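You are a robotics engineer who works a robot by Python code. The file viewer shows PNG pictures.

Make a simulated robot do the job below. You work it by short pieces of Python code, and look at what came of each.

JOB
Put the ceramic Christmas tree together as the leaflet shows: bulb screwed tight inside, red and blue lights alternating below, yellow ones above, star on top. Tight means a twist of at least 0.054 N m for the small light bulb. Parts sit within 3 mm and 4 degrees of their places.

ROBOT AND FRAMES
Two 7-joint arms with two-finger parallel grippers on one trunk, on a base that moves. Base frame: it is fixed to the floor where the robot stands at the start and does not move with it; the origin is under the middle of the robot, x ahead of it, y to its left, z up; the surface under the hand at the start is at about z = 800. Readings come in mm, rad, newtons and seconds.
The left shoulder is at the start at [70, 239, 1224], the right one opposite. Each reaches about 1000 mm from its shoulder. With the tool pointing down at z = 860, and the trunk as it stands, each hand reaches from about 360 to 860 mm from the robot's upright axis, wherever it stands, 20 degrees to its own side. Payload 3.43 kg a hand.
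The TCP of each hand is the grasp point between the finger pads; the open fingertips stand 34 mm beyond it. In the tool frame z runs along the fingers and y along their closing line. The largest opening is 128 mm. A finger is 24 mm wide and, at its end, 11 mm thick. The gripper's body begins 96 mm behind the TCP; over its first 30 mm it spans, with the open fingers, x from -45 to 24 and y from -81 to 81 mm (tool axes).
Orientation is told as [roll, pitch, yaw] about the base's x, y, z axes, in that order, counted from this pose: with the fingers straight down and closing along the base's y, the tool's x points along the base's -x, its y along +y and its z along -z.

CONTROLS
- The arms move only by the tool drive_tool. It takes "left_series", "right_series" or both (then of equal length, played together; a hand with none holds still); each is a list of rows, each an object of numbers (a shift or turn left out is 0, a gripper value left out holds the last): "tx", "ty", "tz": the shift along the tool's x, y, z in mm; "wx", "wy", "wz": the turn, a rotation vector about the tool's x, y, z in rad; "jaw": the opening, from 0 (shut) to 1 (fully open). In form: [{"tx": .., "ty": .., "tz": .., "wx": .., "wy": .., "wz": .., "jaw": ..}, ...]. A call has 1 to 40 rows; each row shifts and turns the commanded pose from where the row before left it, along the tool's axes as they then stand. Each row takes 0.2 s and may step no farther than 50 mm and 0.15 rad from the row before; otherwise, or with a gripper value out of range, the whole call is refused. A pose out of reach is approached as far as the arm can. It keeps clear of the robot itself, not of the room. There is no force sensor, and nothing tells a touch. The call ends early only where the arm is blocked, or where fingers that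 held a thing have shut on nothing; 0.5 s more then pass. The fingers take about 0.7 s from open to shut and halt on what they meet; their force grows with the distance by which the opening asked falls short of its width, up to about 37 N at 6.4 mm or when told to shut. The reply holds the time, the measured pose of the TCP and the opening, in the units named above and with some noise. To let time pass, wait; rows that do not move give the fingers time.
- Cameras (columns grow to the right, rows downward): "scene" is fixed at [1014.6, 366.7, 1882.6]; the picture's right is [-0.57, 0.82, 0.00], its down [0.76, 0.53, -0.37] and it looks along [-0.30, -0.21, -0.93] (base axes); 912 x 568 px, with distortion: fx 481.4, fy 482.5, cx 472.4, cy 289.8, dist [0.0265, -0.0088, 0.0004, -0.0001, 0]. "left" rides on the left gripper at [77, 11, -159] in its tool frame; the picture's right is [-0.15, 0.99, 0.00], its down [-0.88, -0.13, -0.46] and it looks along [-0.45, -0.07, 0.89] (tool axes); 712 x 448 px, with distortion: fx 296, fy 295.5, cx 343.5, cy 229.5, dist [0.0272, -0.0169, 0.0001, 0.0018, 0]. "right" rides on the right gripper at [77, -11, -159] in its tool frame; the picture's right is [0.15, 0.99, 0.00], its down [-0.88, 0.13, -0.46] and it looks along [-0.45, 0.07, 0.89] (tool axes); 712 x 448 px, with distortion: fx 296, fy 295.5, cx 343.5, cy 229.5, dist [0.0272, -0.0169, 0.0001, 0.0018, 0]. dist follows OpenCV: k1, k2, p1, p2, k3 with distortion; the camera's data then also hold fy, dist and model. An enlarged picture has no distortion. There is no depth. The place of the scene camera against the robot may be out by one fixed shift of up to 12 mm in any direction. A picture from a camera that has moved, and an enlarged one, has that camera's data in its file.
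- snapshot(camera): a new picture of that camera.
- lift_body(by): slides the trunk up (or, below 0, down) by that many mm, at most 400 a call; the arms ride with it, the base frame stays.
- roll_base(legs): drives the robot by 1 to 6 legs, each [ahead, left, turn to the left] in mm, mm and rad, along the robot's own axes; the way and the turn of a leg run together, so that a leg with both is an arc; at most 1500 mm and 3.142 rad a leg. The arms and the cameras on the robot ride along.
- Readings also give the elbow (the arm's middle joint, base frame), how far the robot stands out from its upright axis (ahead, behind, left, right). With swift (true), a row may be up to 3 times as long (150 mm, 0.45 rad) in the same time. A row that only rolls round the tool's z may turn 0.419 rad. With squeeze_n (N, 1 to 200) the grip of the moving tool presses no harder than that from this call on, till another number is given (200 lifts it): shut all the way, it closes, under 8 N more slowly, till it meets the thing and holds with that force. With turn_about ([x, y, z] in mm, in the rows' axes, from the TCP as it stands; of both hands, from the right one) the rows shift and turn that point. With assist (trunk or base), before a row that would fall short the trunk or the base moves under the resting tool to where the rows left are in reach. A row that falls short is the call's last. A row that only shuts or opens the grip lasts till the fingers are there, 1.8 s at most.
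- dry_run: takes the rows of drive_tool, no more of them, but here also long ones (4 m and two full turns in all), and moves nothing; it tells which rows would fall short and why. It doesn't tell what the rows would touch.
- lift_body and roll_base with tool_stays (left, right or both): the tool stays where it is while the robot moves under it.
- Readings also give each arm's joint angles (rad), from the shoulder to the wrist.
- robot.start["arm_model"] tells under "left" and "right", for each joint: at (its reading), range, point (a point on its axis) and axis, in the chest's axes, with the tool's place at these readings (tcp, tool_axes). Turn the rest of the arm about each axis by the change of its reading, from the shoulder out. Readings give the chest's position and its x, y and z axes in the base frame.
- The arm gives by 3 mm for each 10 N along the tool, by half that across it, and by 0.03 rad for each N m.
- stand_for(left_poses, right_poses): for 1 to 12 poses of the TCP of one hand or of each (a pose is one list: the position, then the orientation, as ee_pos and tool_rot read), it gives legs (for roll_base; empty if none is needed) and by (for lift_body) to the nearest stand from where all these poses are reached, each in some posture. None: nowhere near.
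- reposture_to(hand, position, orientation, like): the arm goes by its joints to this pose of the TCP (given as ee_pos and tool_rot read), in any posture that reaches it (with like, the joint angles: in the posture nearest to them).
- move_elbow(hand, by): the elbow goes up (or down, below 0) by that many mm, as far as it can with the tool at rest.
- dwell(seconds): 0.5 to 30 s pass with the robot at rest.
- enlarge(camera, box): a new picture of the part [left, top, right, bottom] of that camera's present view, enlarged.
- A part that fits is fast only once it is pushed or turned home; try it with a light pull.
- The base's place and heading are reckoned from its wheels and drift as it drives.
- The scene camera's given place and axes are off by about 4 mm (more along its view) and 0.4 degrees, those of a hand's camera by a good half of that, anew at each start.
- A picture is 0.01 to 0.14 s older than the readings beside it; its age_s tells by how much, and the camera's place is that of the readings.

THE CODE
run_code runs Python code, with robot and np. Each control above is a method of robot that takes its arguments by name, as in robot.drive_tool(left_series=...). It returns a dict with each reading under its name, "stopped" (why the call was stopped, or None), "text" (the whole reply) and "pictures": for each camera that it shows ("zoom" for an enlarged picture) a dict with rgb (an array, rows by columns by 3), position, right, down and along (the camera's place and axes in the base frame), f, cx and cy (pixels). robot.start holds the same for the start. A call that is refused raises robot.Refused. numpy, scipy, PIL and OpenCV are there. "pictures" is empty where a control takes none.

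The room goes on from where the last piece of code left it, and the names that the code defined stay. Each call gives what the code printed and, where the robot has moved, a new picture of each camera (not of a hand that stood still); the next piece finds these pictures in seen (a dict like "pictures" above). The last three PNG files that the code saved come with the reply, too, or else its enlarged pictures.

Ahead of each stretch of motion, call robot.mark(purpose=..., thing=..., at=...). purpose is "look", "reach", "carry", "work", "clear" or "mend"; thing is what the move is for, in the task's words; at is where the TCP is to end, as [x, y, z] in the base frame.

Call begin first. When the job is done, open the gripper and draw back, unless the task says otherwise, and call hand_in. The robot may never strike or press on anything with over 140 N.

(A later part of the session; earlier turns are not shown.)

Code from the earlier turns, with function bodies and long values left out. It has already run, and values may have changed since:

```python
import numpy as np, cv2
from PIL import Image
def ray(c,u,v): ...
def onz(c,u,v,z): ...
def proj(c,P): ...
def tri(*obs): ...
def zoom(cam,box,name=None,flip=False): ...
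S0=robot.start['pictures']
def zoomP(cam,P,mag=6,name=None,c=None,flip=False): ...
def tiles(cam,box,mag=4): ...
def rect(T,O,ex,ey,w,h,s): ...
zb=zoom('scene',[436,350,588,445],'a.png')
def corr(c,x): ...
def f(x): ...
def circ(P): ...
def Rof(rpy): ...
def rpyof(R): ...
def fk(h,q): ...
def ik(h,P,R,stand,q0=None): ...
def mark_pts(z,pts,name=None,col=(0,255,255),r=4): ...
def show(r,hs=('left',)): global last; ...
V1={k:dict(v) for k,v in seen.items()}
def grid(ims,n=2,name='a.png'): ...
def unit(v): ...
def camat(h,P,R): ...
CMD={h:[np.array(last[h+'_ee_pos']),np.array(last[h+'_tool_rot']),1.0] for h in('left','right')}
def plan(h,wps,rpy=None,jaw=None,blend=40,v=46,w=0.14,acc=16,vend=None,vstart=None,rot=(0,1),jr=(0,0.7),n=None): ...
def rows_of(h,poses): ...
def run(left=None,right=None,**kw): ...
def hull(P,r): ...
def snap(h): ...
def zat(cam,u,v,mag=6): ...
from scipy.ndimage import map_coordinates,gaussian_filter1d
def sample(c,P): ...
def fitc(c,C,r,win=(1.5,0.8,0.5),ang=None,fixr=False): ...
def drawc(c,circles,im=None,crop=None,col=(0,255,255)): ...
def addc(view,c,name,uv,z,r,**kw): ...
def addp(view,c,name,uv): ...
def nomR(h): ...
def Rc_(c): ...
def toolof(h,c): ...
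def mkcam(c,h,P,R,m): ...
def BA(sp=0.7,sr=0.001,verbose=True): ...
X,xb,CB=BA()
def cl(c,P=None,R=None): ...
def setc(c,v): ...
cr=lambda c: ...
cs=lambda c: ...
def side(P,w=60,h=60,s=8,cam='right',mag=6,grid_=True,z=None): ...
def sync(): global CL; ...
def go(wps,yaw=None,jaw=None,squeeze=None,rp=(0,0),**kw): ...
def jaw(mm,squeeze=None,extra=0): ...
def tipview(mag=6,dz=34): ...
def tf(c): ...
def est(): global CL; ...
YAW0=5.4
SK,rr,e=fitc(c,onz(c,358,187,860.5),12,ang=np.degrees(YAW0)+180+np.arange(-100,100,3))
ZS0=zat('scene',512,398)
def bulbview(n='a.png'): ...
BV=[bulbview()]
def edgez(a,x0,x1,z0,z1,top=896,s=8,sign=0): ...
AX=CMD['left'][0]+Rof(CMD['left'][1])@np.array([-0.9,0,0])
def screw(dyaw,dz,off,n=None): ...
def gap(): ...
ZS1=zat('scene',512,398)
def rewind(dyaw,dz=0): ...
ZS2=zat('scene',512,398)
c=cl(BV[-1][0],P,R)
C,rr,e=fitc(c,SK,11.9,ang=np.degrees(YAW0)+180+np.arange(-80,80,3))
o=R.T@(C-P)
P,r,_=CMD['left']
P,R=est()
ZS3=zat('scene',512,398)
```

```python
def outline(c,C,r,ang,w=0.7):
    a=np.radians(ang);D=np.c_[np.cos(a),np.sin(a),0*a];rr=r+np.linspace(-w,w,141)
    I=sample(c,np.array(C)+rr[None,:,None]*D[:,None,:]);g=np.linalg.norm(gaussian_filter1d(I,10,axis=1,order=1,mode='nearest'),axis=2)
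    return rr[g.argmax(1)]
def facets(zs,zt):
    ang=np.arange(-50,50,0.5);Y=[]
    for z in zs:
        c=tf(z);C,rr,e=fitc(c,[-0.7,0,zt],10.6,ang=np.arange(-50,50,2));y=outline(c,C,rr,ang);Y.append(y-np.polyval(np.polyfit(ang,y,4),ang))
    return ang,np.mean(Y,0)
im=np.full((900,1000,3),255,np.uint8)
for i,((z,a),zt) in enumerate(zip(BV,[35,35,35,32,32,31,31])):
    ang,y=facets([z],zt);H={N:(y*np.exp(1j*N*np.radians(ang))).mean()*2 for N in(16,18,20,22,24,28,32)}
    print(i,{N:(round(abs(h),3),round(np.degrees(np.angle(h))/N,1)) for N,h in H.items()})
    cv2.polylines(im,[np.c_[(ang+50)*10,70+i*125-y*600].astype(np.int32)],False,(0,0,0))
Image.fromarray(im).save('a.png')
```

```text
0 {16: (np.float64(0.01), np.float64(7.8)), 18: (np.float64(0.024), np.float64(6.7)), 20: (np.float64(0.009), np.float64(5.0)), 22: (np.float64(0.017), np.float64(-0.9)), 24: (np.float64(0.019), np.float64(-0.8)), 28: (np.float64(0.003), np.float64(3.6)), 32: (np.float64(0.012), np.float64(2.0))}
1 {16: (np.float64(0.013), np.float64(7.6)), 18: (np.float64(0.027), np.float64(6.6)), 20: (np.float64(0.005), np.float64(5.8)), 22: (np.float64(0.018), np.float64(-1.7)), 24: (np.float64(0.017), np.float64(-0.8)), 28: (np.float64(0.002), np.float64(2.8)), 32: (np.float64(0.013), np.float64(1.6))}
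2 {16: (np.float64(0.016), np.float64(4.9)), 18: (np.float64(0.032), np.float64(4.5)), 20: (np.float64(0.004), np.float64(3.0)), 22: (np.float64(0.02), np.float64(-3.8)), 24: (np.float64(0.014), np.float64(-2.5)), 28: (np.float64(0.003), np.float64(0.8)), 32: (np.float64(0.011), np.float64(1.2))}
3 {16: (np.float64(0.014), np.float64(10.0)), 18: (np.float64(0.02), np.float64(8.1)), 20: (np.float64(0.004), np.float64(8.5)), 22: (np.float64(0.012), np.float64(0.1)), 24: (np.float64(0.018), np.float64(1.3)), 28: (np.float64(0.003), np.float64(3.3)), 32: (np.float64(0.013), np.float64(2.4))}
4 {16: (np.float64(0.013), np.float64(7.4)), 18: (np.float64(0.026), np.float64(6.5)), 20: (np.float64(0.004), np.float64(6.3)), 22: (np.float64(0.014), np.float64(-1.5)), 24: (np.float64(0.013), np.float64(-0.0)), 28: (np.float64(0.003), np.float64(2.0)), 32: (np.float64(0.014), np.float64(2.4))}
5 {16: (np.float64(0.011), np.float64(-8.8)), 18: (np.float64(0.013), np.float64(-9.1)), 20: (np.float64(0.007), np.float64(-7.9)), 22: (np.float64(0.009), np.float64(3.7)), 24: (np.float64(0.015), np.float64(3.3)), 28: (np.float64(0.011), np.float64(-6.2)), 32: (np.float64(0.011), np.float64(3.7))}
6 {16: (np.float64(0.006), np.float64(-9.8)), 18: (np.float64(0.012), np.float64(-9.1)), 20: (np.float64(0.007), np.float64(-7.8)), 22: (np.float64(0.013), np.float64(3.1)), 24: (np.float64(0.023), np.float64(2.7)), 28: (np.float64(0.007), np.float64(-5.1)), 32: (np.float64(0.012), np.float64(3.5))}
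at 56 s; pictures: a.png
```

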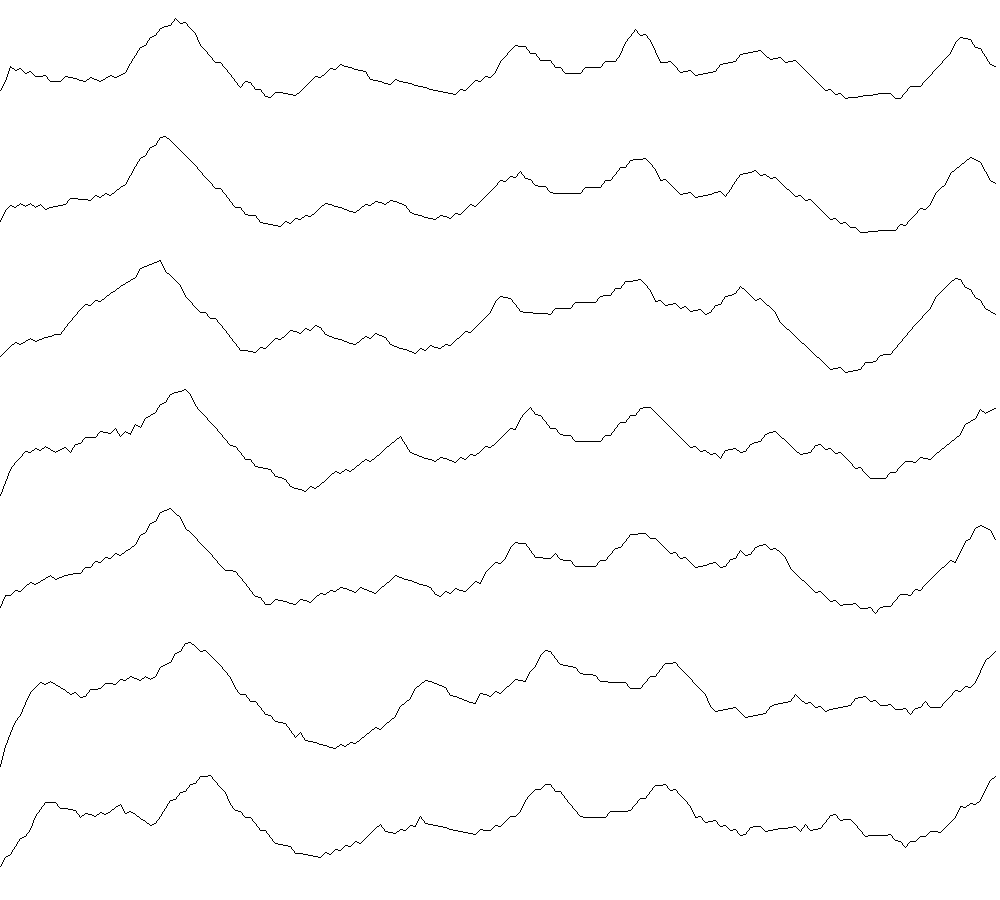

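```python
run(left=screw(-1.15,-0.4,[0,0,0]));P,R=est();BV.append(bulbview());gap()
ZS4=zat('scene',512,398);grid([ZS3,ZS4],2,'b.png')
def facetplot(idx,zt=31):
    im=np.full((125*len(idx)+20,1000,3),255,np.uint8)
    for i,k in enumerate(idx):
        ang,y=facets([BV[k][0]],zt);H={N:(y*np.exp(1j*N*np.radians(ang))).mean()*2 for N in(24,32)}
        print(k,{N:(float(round(abs(h),3)),float(round(np.degrees(np.angle(h))/N,1))) for N,h in H.items()})
        cv2.polylines(im,[np.c_[(ang+50)*10,70+i*125-y*600].astype(np.int32)],False,(0,0,0))
    Image.fromarray(im).save('c.png')
facetplot([-3,-2,-1])
```

```text
t 58.5 stopped None
left [810.0, 335.1, 899.6] [-0.007, 0.001, -0.149] open 20.7 q [0.389, 1.515, -0.81, 1.285, -1.492, 1.148, -2.857] elbow [511.4, 435.2, 1265.1]
  cmd [811.17 333.45 905.9 ] [ 0.    0.   -0.15] diff [-1.17  1.65 -6.3 ]
  est [810.74 334.86 899.63] [  -6.5    0.5 -148.6] cam-cmd [ 0.3   1.16 -6.24] [-5.9  0.1  1.7]
glass 863.73 foot 842.09 21.64
glass 861.93 foot 842.01 19.92
glass 861.89 foot 842.25 19.64
-3 {24: (0.015, 3.3), 32: (0.011, 3.7)}
-2 {24: (0.023, 2.7), 32: (0.012, 3.5)}
-1 {24: (0.022, 2.5), 32: (0.014, 3.5)}
at 59 s; pictures: scene, left, a.png, b.png, c.png
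```

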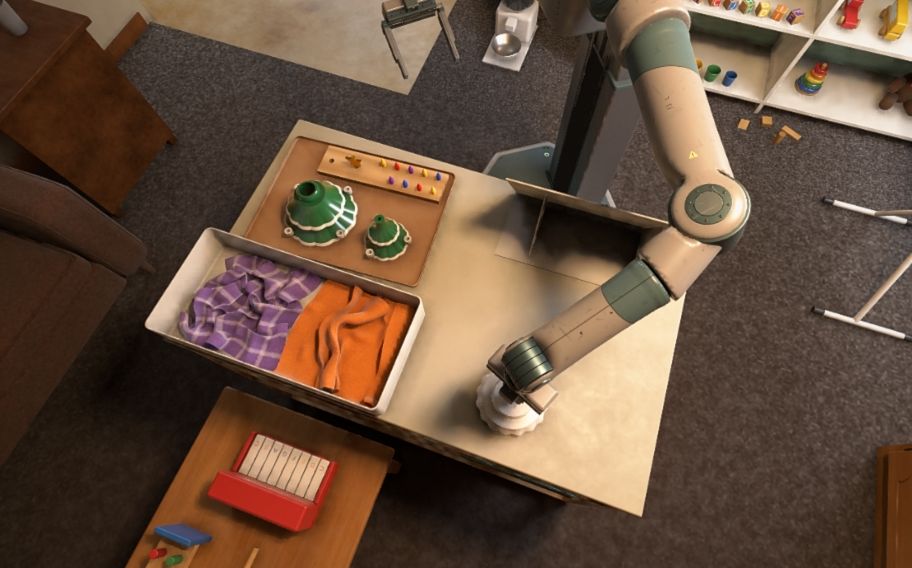

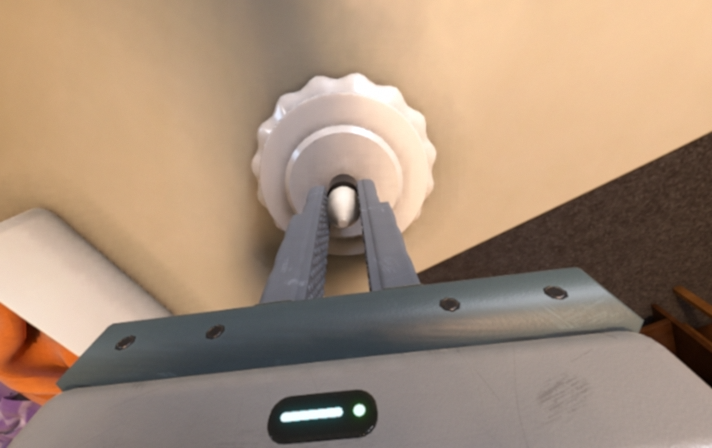

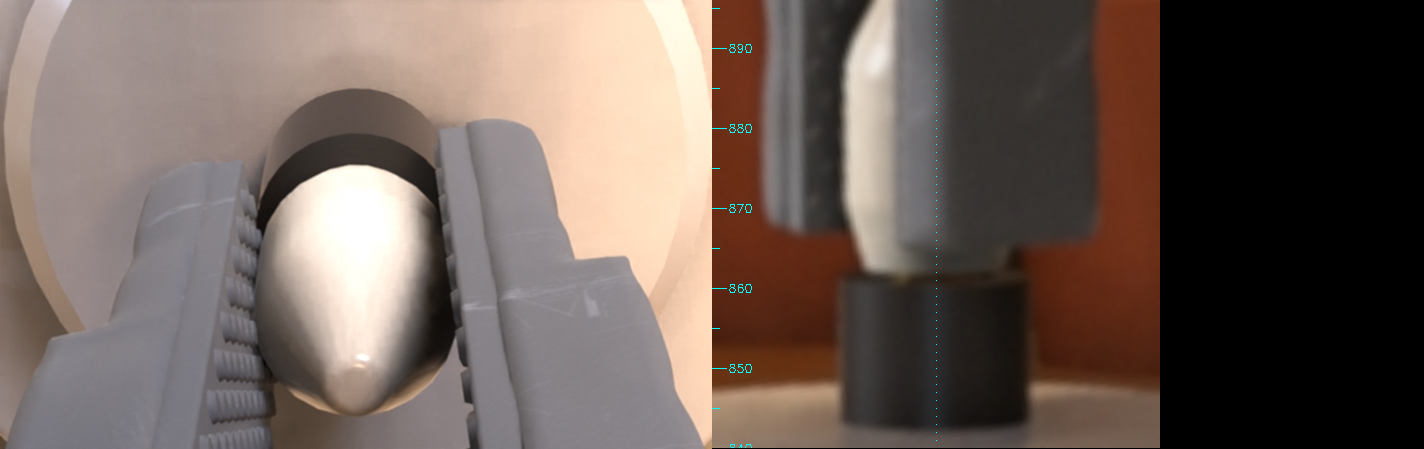

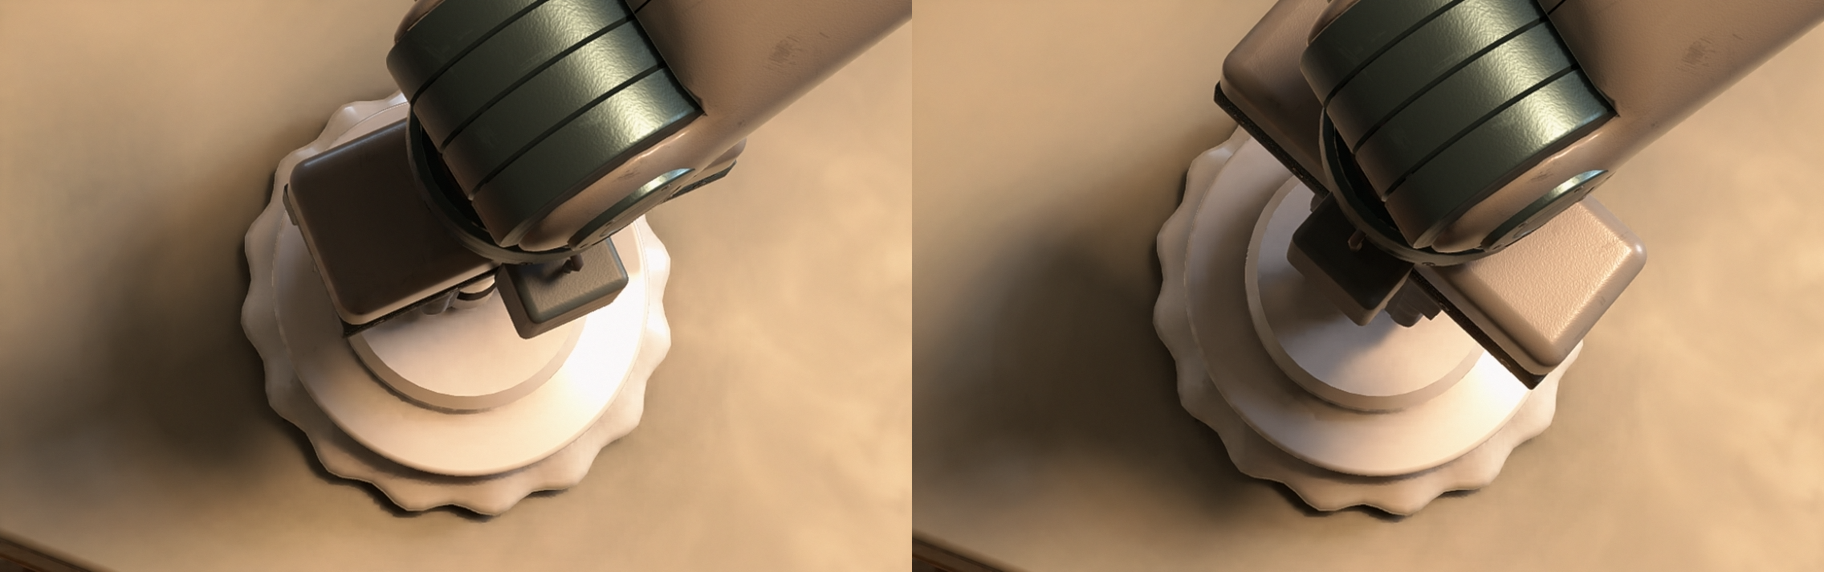

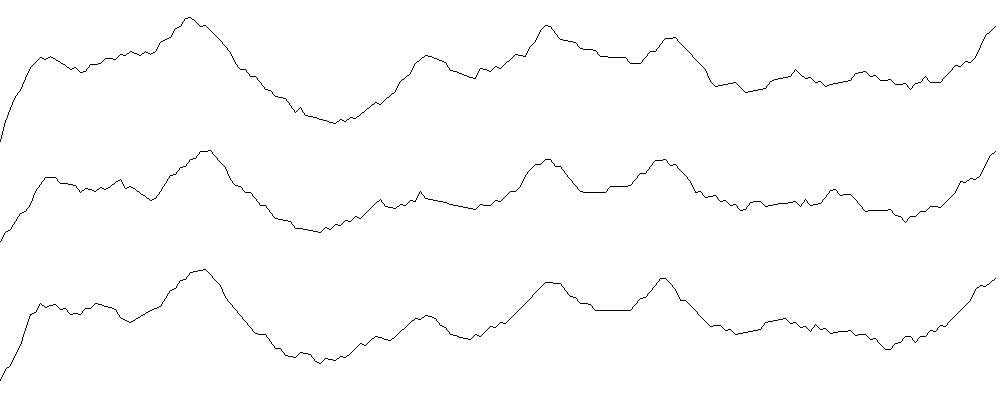

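```python
run(left=rewind(np.pi*1.25,3.0));P,R=est();BV.append(bulbview('c.png'))
c=cl(BV[-1][0],P,R);C,rr,e=fitc(c,SK,11.9,ang=np.degrees(CMD['left'][1][2])+180+np.arange(-80,80,3));o=R.T@(C-P);print(C,rr,'tool',o)
assert np.hypot(o[0],o[1])<1.6 and P[2]>899
P,r,_=CMD['left']
run(left=[(P,r,0.0)]+screw(-1.9,-0.6,[0,0,0]),squeeze_n=5);P,R=est();BV.append(bulbview());gap()
ZS5=zat('scene',512,398);grid([ZS4,ZS5],2,'b.png');facetplot([-3,-2,-1])
```

```text
t 61.8 stopped None
left [809.7, 334.4, 901.8] [0.006, -0.003, -2.499] open 34.1 q [0.367, 1.52, -0.789, 1.29, -1.492, 1.148, 1.077] elbow [514.2, 439.3, 1268.4]
  cmd [811.17 333.45 908.9 ] [0.   0.   3.78] diff [-1.47  0.95 -7.1 ]
  est [810.11 334.56 901.53] [   4.6   -3.4 3784.7] cam-cmd [-0.66  1.26 -7.63] [ 3.2 -3.9  8.2]
[811.45 333.65 860.5 ] 11.907543354412837 tool [ 0.67  1.34 41.04]
t 66.5 stopped None
left [810.4, 333.7, 899.6] [0.003, 0.004, 1.882] open 20.8 q [0.351, 1.513, -0.763, 1.288, -1.503, 1.155, -0.824] elbow [512.9, 437.1, 1263.2]
  cmd [811.17 333.45 908.3 ] [0.   0.   1.88] diff [-0.77  0.25 -8.7 ]
  est [810.77 334.23 900.48] [   2.4    4.1 1881.3] cam-cmd [-0.03  1.3  -6.95] [1.8 4.3 3.5]
glass 861.89 foot 842.25 19.64
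glass 861.7 foot 842.16 19.54
glass 861.05 foot 842.24 18.81
-3 {24: (0.022, 2.5), 32: (0.014, 3.5)}
-2 {24: (0.031, 2.7), 32: (0.012, 3.4)}
-1 {24: (0.026, 2.5), 32: (0.01, 3.3)}
at 66 s; pictures: scene, left, a.png, b.png, c.png
```

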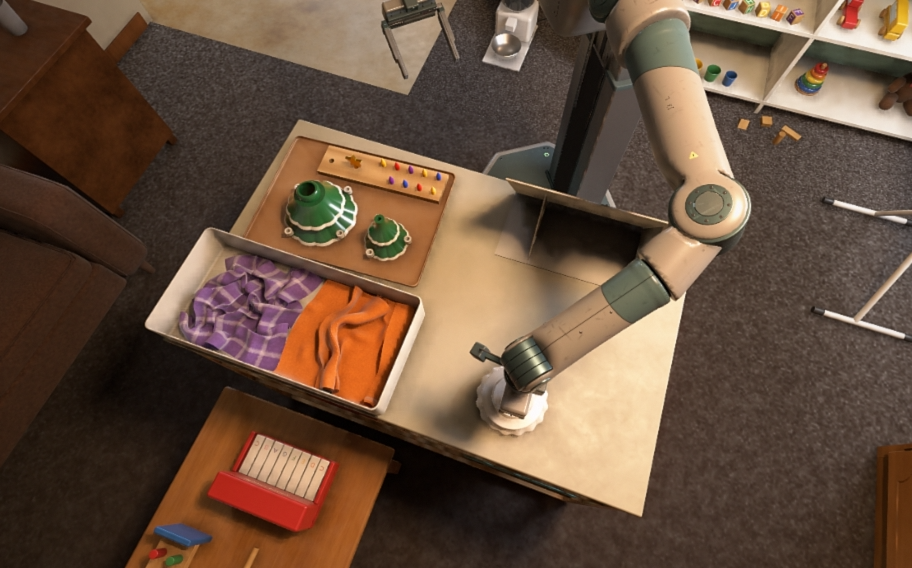

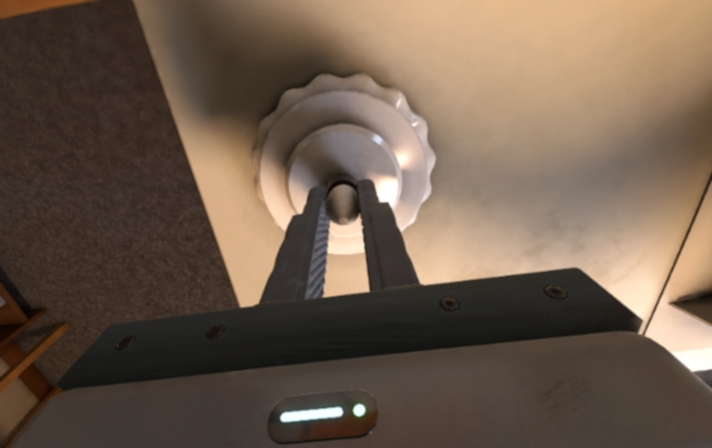

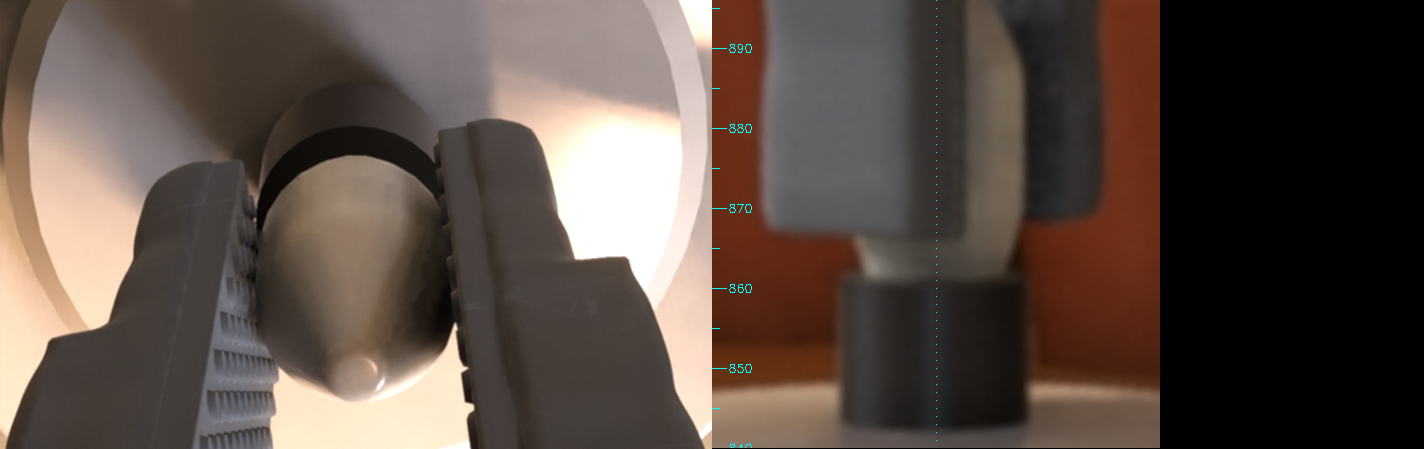

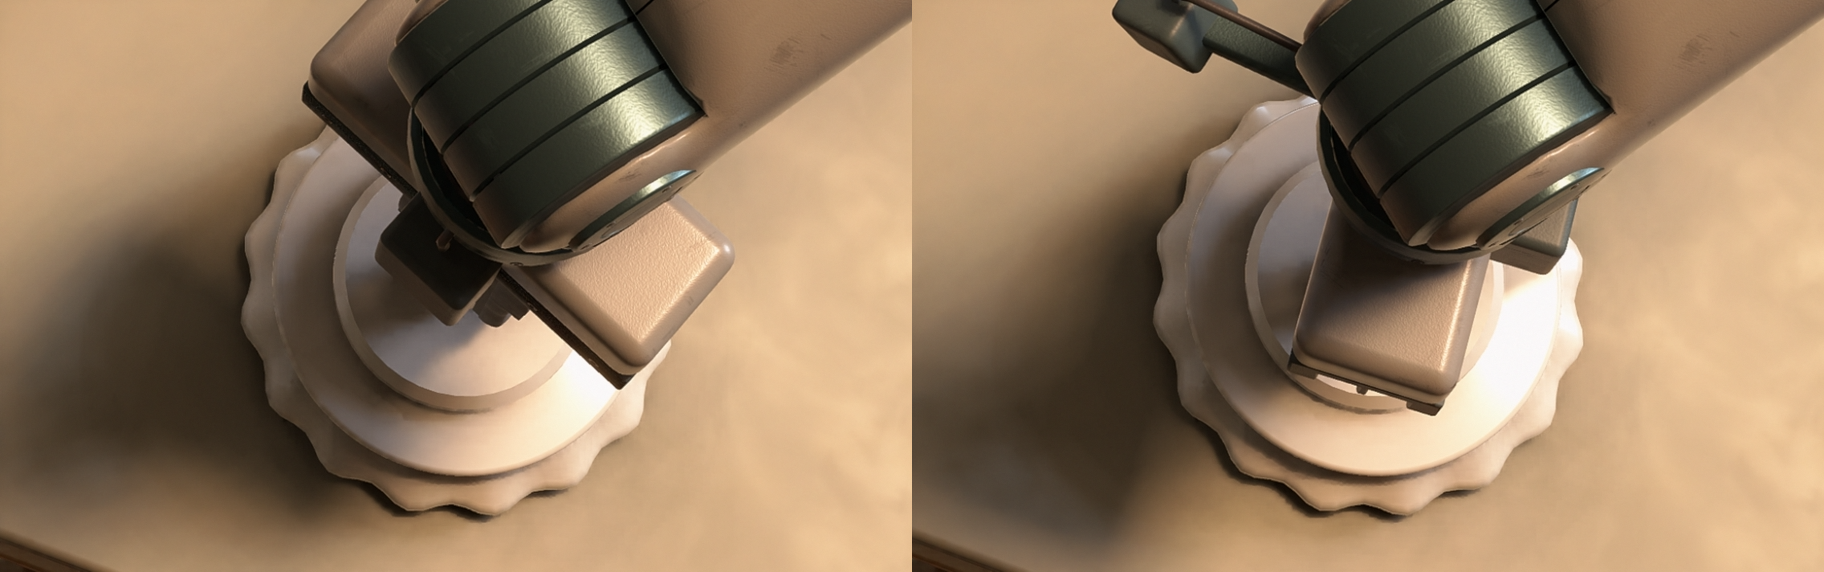

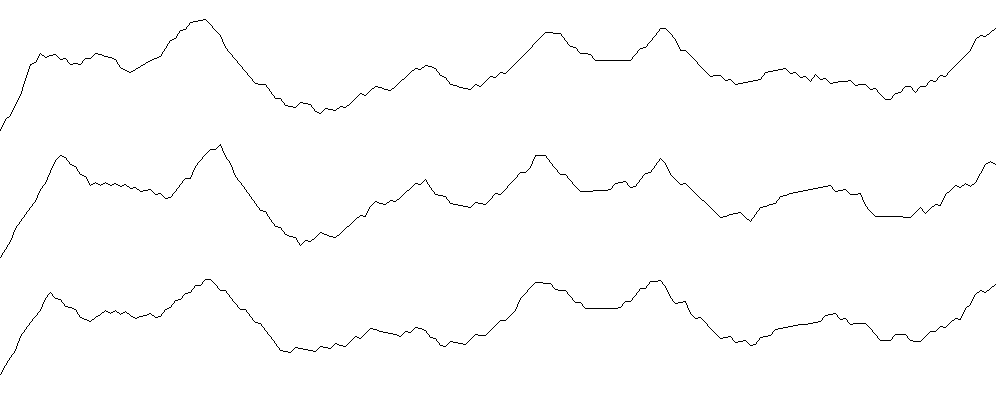

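```python
def baserot(z):
    c=cs(z);a=np.radians(np.arange(-130,60,0.5));rr=np.linspace(73,83,81);D=np.c_[np.cos(a),np.sin(a),0*a]
    I=sample(c,np.array([811,333.5,803])+rr[None,:,None]*D[:,None,:]).mean(2);g=gaussian_filter1d(np.log(I+5),2,axis=1,order=1)
    return g
def basecmp(z0,z1):
    g0=baserot(z0);g1=baserot(z1);s=np.arange(-22,23);v=[np.corrcoef(g0[25:-25].ravel(),np.roll(g1,-k,0)[25:-25].ravel())[0,1] for k in s];k=int(np.argmax(v));return s[k]*0.5,round(v[k],2)
run(left=screw(-0.7,-0.1,[0.4,0,0]));P,R=est();BV.append(bulbview());gap()
ZS6=zat('scene',512,398);print('base turned',basecmp(ZS5,ZS6),basecmp(ZS0,ZS6));facetplot([-3,-2,-1])
```

```text
t 68.3 stopped None
left [811.8, 334.2, 900.6] [0.002, 0.002, 1.18] open 21.1 q [0.346, 1.511, -0.754, 1.286, -1.508, 1.162, -1.524] elbow [517.2, 438.0, 1265.1]
  cmd [811.33 333.82 908.2 ] [0.   0.   1.18] diff [ 0.47  0.38 -7.6 ]
  est [811.83 334.52 900.78] [   1.8    1.2 1179.9] cam-cmd [ 0.53  1.02 -7.24] [1.6 0.3 2.9]
glass 861.7 foot 842.16 19.54
glass 861.05 foot 842.24 18.81
glass 860.91 foot 842.36 18.55
base turned (np.float64(0.0), np.float64(0.99)) (np.float64(0.5), np.float64(0.62))
-3 {24: (0.031, 2.7), 32: (0.012, 3.4)}
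-2 {24: (0.026, 2.5), 32: (0.01, 3.3)}
-1 {24: (0.138, 0.1), 32: (0.094, -2.2)}
at 68 s; pictures: scene, left, a.png, c.png
```

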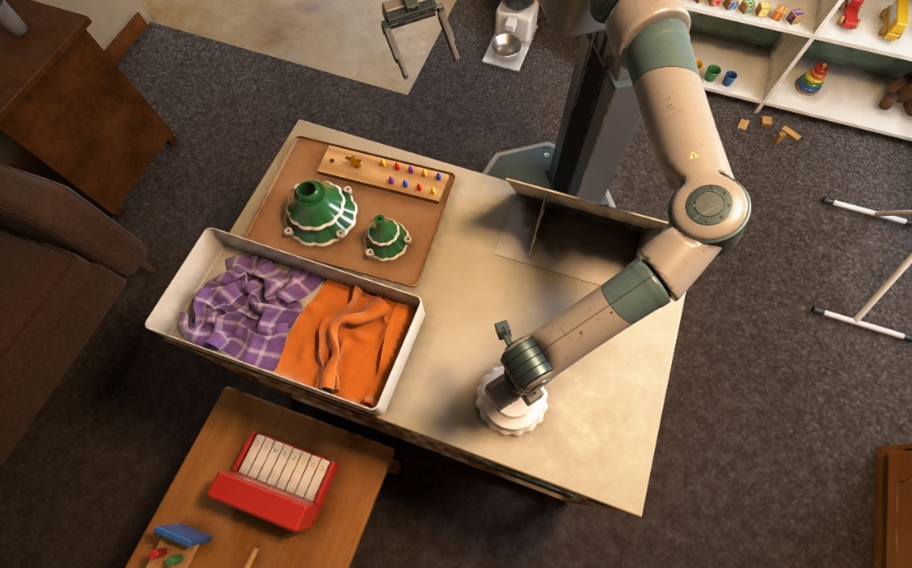

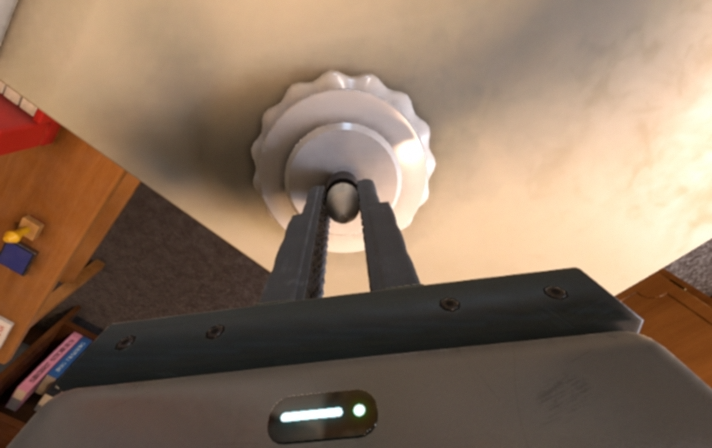

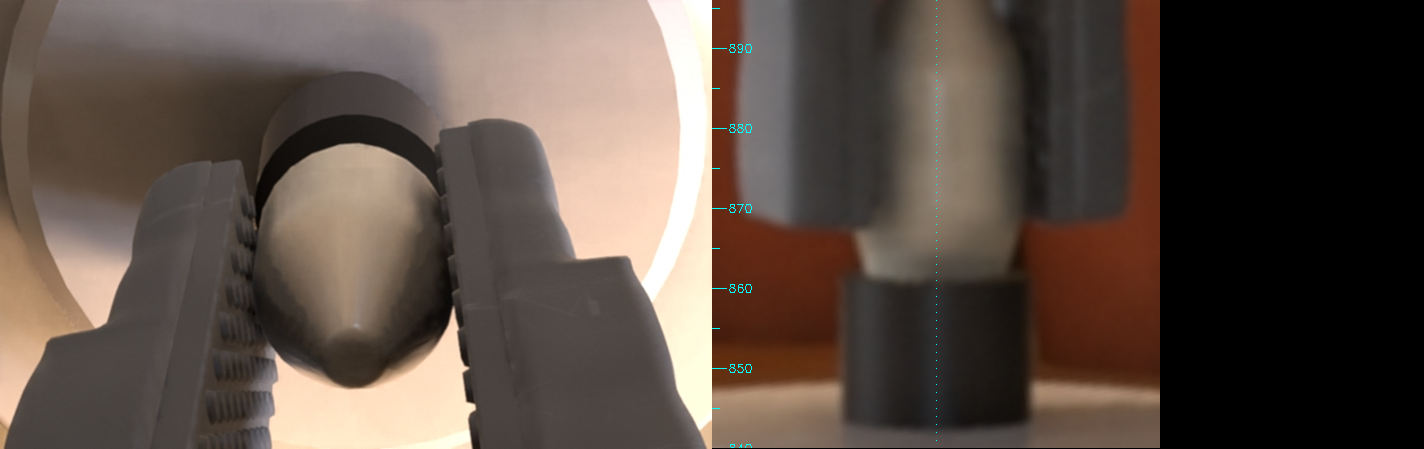

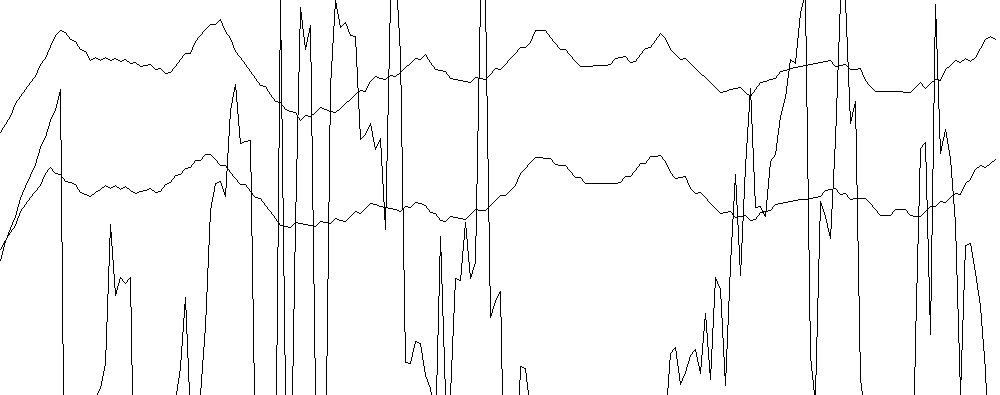

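```python
def facets(zs,zt):
    ang=np.arange(-50,50,0.5);Y=[]
    for z in zs:
        c=tf(z);C,rr,e=fitc(c,[0.7,0,zt],10.6,win=(2.5,1.2),ang=np.arange(-40,40,2),fixr=True);C,rr,e=fitc(c,C,10.6,win=(0.8,0.5),ang=np.arange(-50,50,2));y=outline(c,C,rr,ang);Y.append(y-np.polyval(np.polyfit(ang,y,4),ang))
    return ang,np.mean(Y,0)
facetplot([-3,-2,-1])
```

```text
-3 {24: (0.03, 2.7), 32: (0.012, 3.3)}
-2 {24: (0.025, 2.4), 32: (0.011, 3.3)}
-1 {24: (0.026, -3.0), 32: (0.007, -0.0)}
at 68 s; pictures: c.png
```

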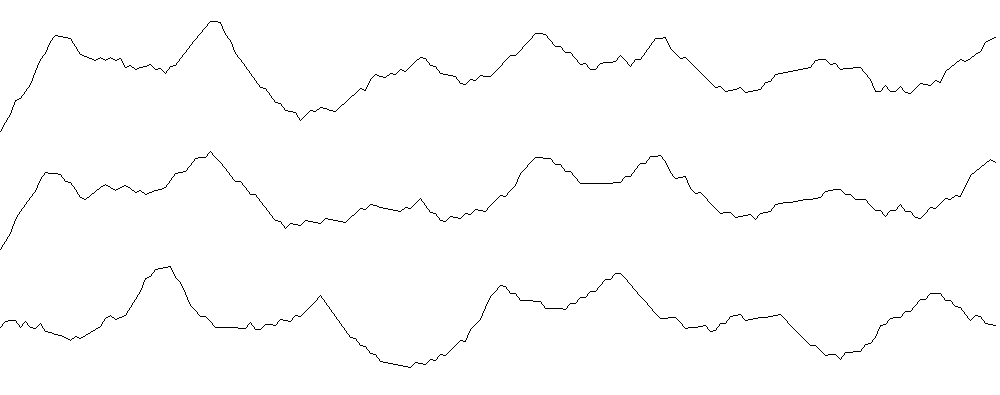

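```python
c=cl(BV[-1][0],P,R);C,rr,e=fitc(c,SK,11.9,ang=np.degrees(CMD['left'][1][2])+180+np.arange(-60,60,3),fixr=True);o=R.T@(C-P);print(C,rr,'tool',o)
off=[float(np.clip(o[0],0,2)),0,0];AX=CMD['left'][0]+Rof(CMD['left'][1])@np.array(off)
P,r,_=CMD['left']
run(left=[(P,r,0.0),(P,r,None)]+screw(-0.3,-0.1,off,n=4),squeeze_n=10);P,R=est();BV.append(bulbview());gap()
ZS7=zat('scene',512,398);print('base turned',basecmp(ZS6,ZS7));facetplot([-3,-2,-1]);grid([ZS6,ZS7],2,'b.png')
```

```text
[811.18 332.98 860.5 ] 11.9 tool [ 1.62 -0.06 40.28]
t 70.1 stopped None
left [812.1, 334.2, 900.8] [-0.002, 0.0, 0.883] open 21.0 q [0.342, 1.513, -0.75, 1.288, -1.51, 1.159, -1.819] elbow [513.4, 436.8, 1263.9]
  cmd [811.74 333.57 908.1 ] [0.   0.   0.88] diff [ 0.36  0.63 -7.3 ]
  est [812.81 335.29 901.33] [ -2.3  -0.8 883.4] cam-cmd [ 1.78  2.8  -6.25] [-2.7 -1.6  6.7]
glass 861.05 foot 842.24 18.81
glass 860.91 foot 842.36 18.55
glass 860.88 foot 842.28 18.6
base turned (np.float64(0.0), np.float64(0.96))
-3 {24: (0.025, 2.4), 32: (0.011, 3.3)}
-2 {24: (0.026, -3.0), 32: (0.007, -0.0)}
-1 {24: (0.023, -4.9), 32: (0.009, -1.8)}
at 70 s; pictures: scene, left, a.png, c.png, b.png
```

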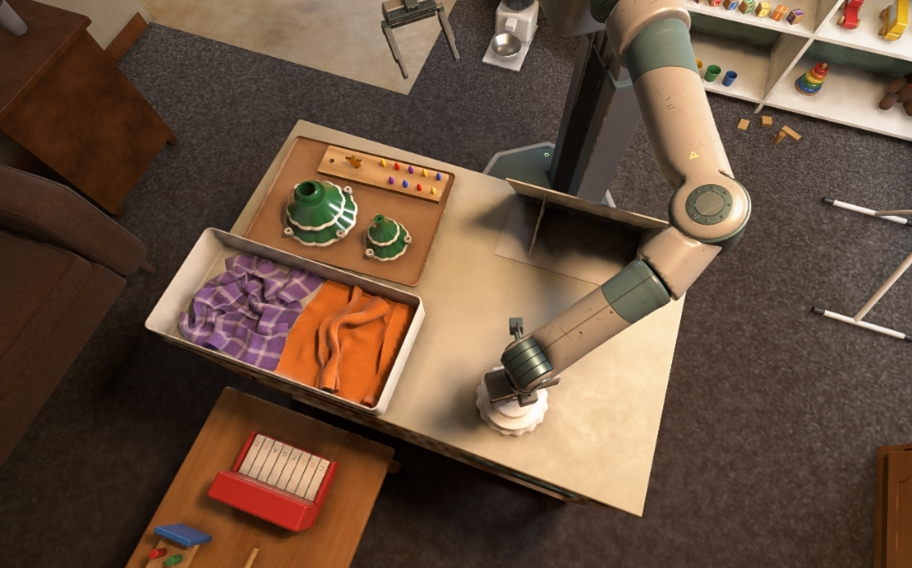

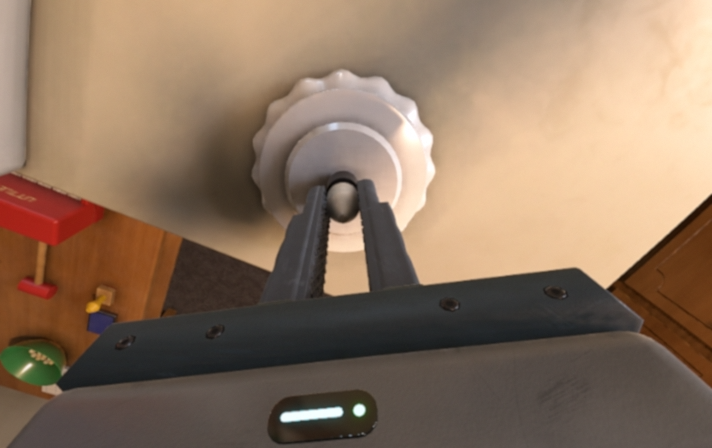

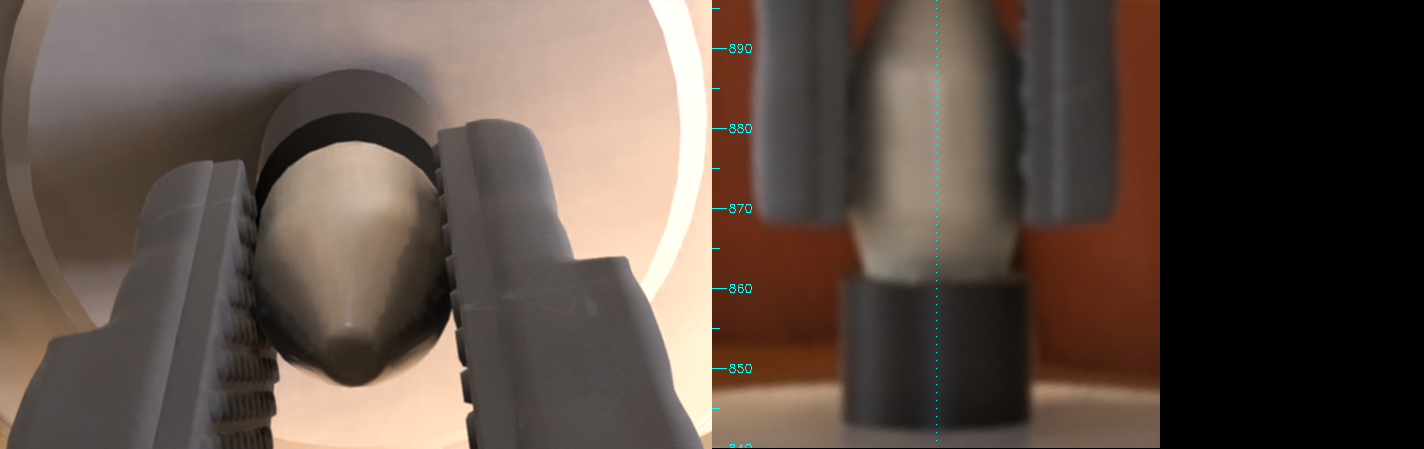

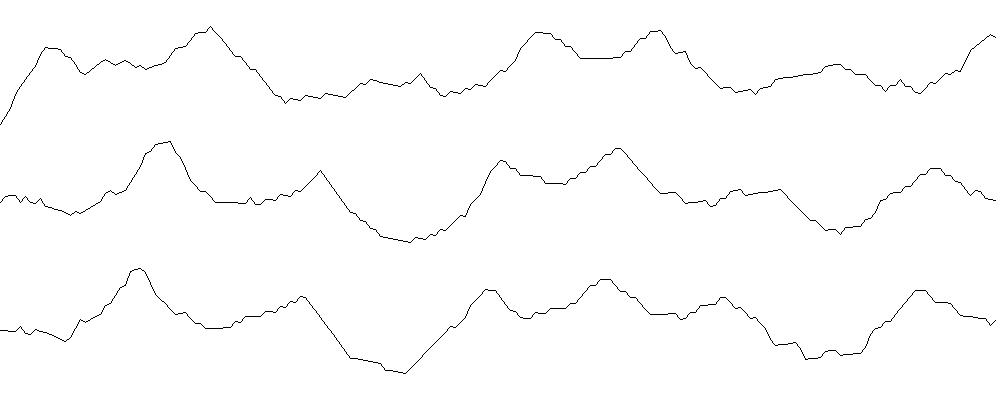

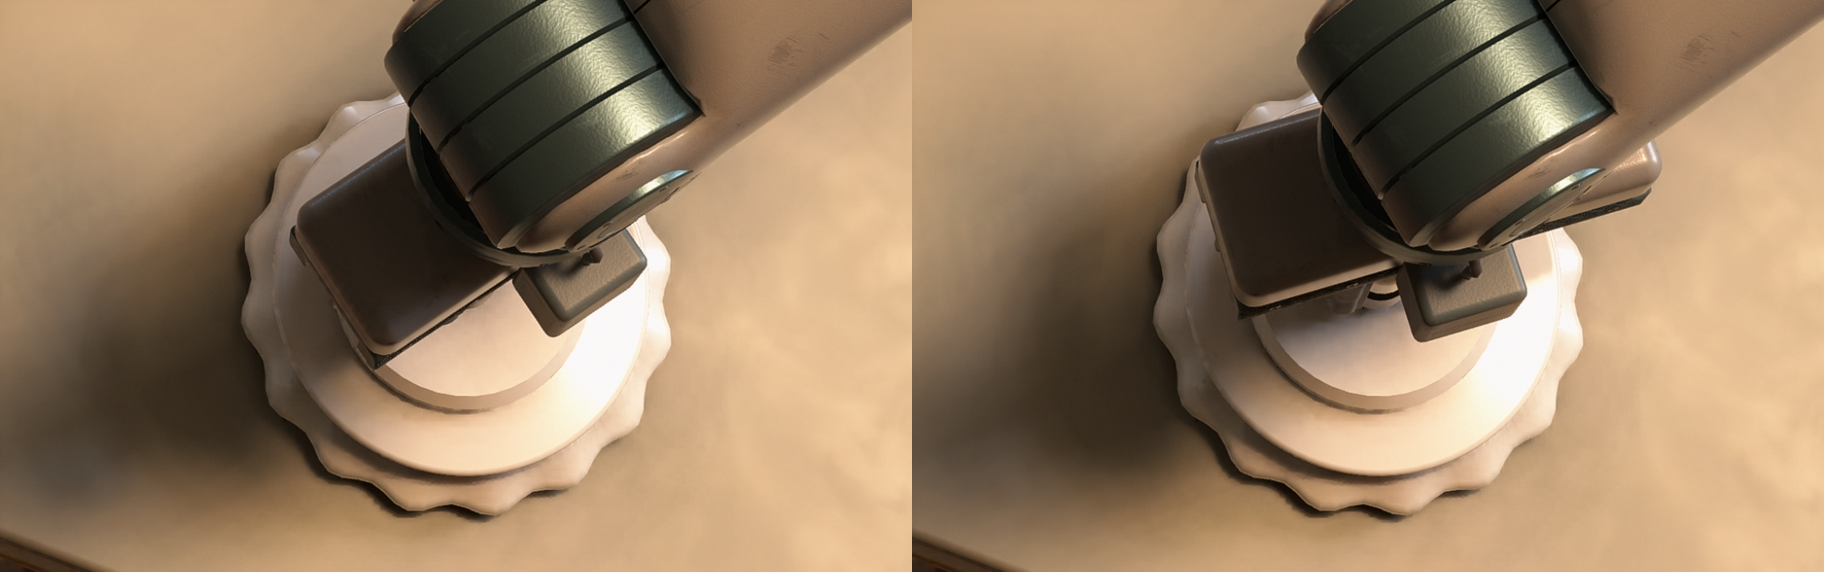

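```python
run(left=screw(-0.1,0,off,n=2));P,R=est();BV.append(bulbview());gap()
ZS8=zat('scene',512,398);print('base turned',basecmp(ZS7,ZS8));facetplot([-3,-2,-1])
```

```text
t 71.0 stopped None
left [811.8, 333.7, 900.8] [-0.002, 0.0, 0.788] open 21.1 q [0.342, 1.511, -0.75, 1.286, -1.508, 1.161, -1.915] elbow [513.4, 437.0, 1266.1]
  cmd [811.86 333.46 908.1 ] [0.   0.   0.78] diff [-0.06  0.24 -7.3 ]
  est [812.21 334.87 901.05] [ -0.8  -0.7 788. ] cam-cmd [ 0.75  2.58 -6.8 ] [ 0.4 -1.4 11. ]
glass 860.91 foot 842.36 18.55
glass 860.88 foot 842.28 18.6
glass 860.83 foot 842.13 18.69
base turned (np.float64(0.0), np.float64(0.95))
-3 {24: (0.026, -3.0), 32: (0.007, -0.0)}
-2 {24: (0.023, -4.9), 32: (0.009, -1.8)}
-1 {24: (0.029, 4.8), 32: (0.01, 4.3)}
at 71 s; pictures: scene, left, a.png, c.png
```

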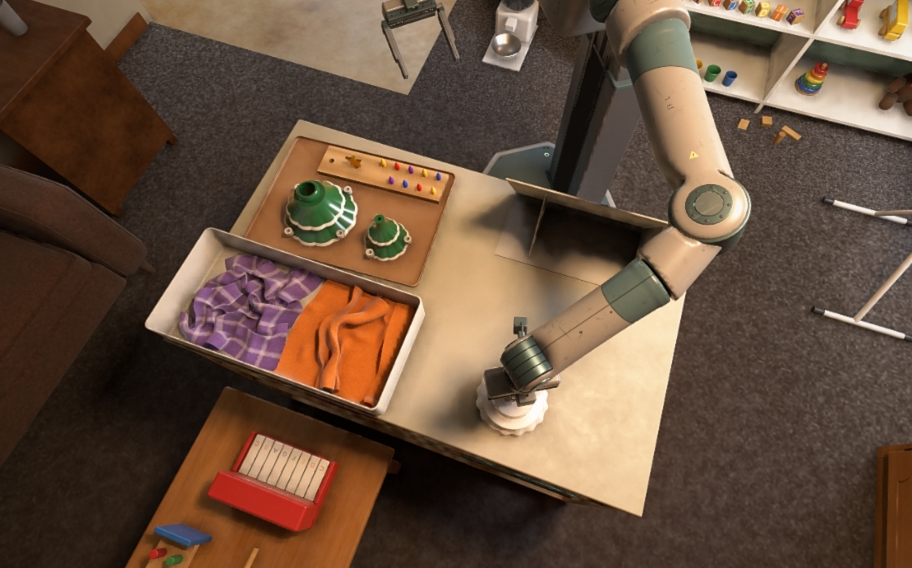

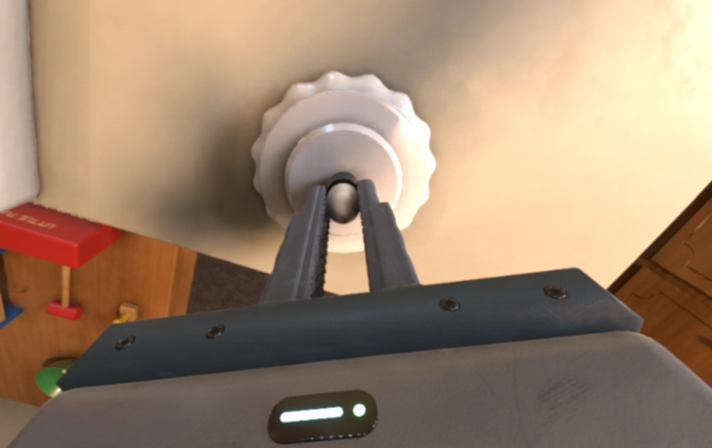

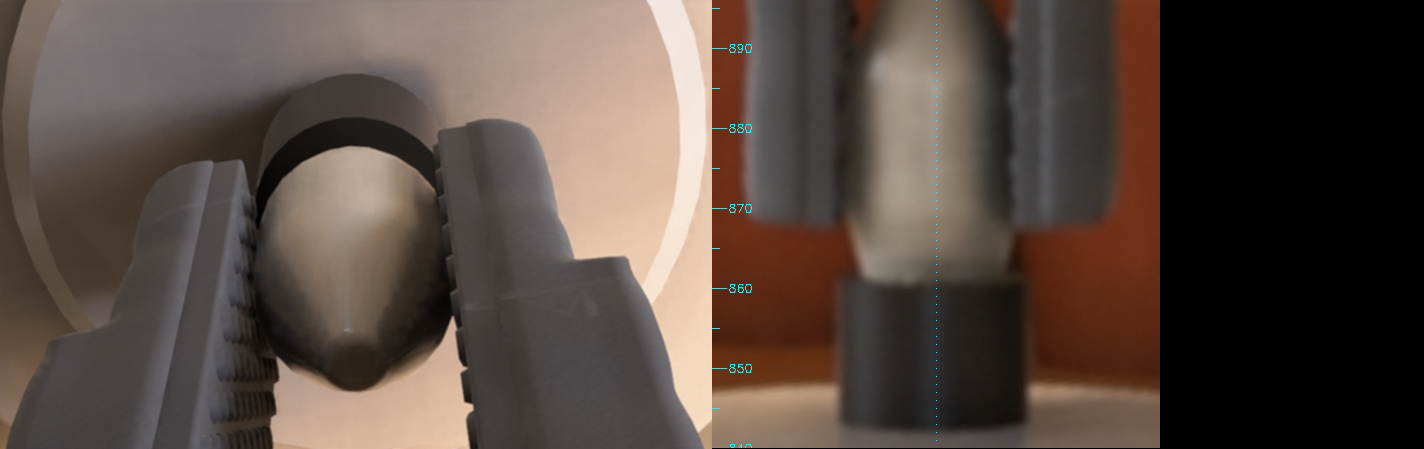

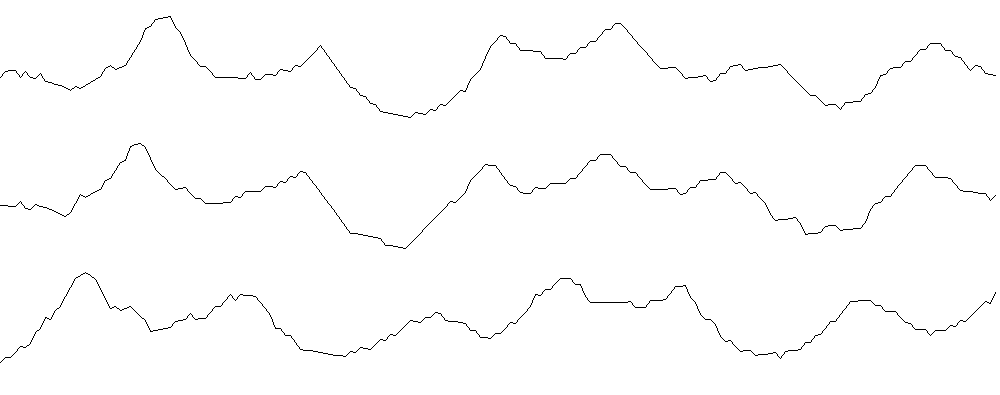

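```python
tips=[onz(cs(zb),*p,806) for p in [(425,82),(670,260),(492,518),(241,325)]];cc_,_=circ(tips);print(cc_,_,[np.degrees(np.arctan2(*(p[:2]-cc_)[::-1]))%22.5 for p in tips])
print('basket',tri((cs(S0['scene']),423,299),(setc(V1['left'],'L1'),553,118)),onz(cs(S0['scene']),320,263,900))
robot.mark(purpose='clear',thing='bulb',at=[812,334,960])
jaw(40);P,R=est()
CMD['left'][0]=P.copy()
LC=np.mean([X['LS%d'%i] for i in range(4)],0);print(LC)
pl=plan('left',[[P[0],P[1],1010],[LC[0],LC[1]+40,1010],[LC[0],LC[1],980]],[0,0,1.3],jaw=76,blend=[55,30],rot=(0.08,0.95),jr=(0,0.3))
t=robot.dry_run(left_series=rows_of('left',pl))['text'];print(len(pl),t);assert t.startswith('every')
robot.mark(purpose='reach',thing='lower tier of the tree',at=[LC[0],LC[1],940])
run(left=pl);P,R=est()
Z6=tipview(4,58);c=cl(Z6,P,R);C,rr,e=fitc(c,[LC[0],LC[1],922.5],18.7,win=(3,1.5,0.7));print(C,rr,e)
grid([drawc(c,[(C,rr)]),side([LC[0],LC[1],890],180,180,3,mag=2.5)],2)
```

```text
[809.93 333.33] 79.70217948943102 [np.float64(19.091582622692044), np.float64(21.165806762069252), np.float64(19.546010196346643), np.float64(20.334028863066727)]
basket (array([742.86,  43.  , 842.04]), [0.94, 0.94]) [ 820.63 -180.85  900.  ]
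t 71.5 stopped None
left [812.7, 333.2, 900.3] [0.0, 0.002, 0.78] open 39.9 q [0.344, 1.508, -0.749, 1.283, -1.511, 1.166, -1.925] elbow [512.6, 436.5, 1267.2]
  cmd [811.86 333.46 908.1 ] [0.   0.   0.78] diff [ 0.84 -0.26 -7.8 ]
  est [813.05 333.96 900.76] [  0.8   2.  779.5] cam-cmd [ 1.54  1.26 -6.88] [1.7 2.1 1.9]
[ 698.42 -320.33  833.35]
20 every row is in reach
t 76.9 stopped None
left [699.6, -318.4, 982.8] [-0.003, 0.002, 1.304] open 75.9 q [1.23, 0.438, -1.134, 1.203, -1.967, 1.709, -0.463] elbow [600.0, 5.7, 1182.5]
  cmd [ 698.42 -320.33  980.  ] [0.  0.  1.3] diff [1.18 1.93 2.8 ]
  est [ 699.57 -318.81  983.55] [  -2.7    3.2 1305.1] cam-cmd [1.13 1.11 4.3 ] [-2.4  4.3  6.2]
[ 698.22 -319.74  922.5 ] 18.824381732656967 0.013769626257367025
at 77 s; pictures: scene, left, a.png
```

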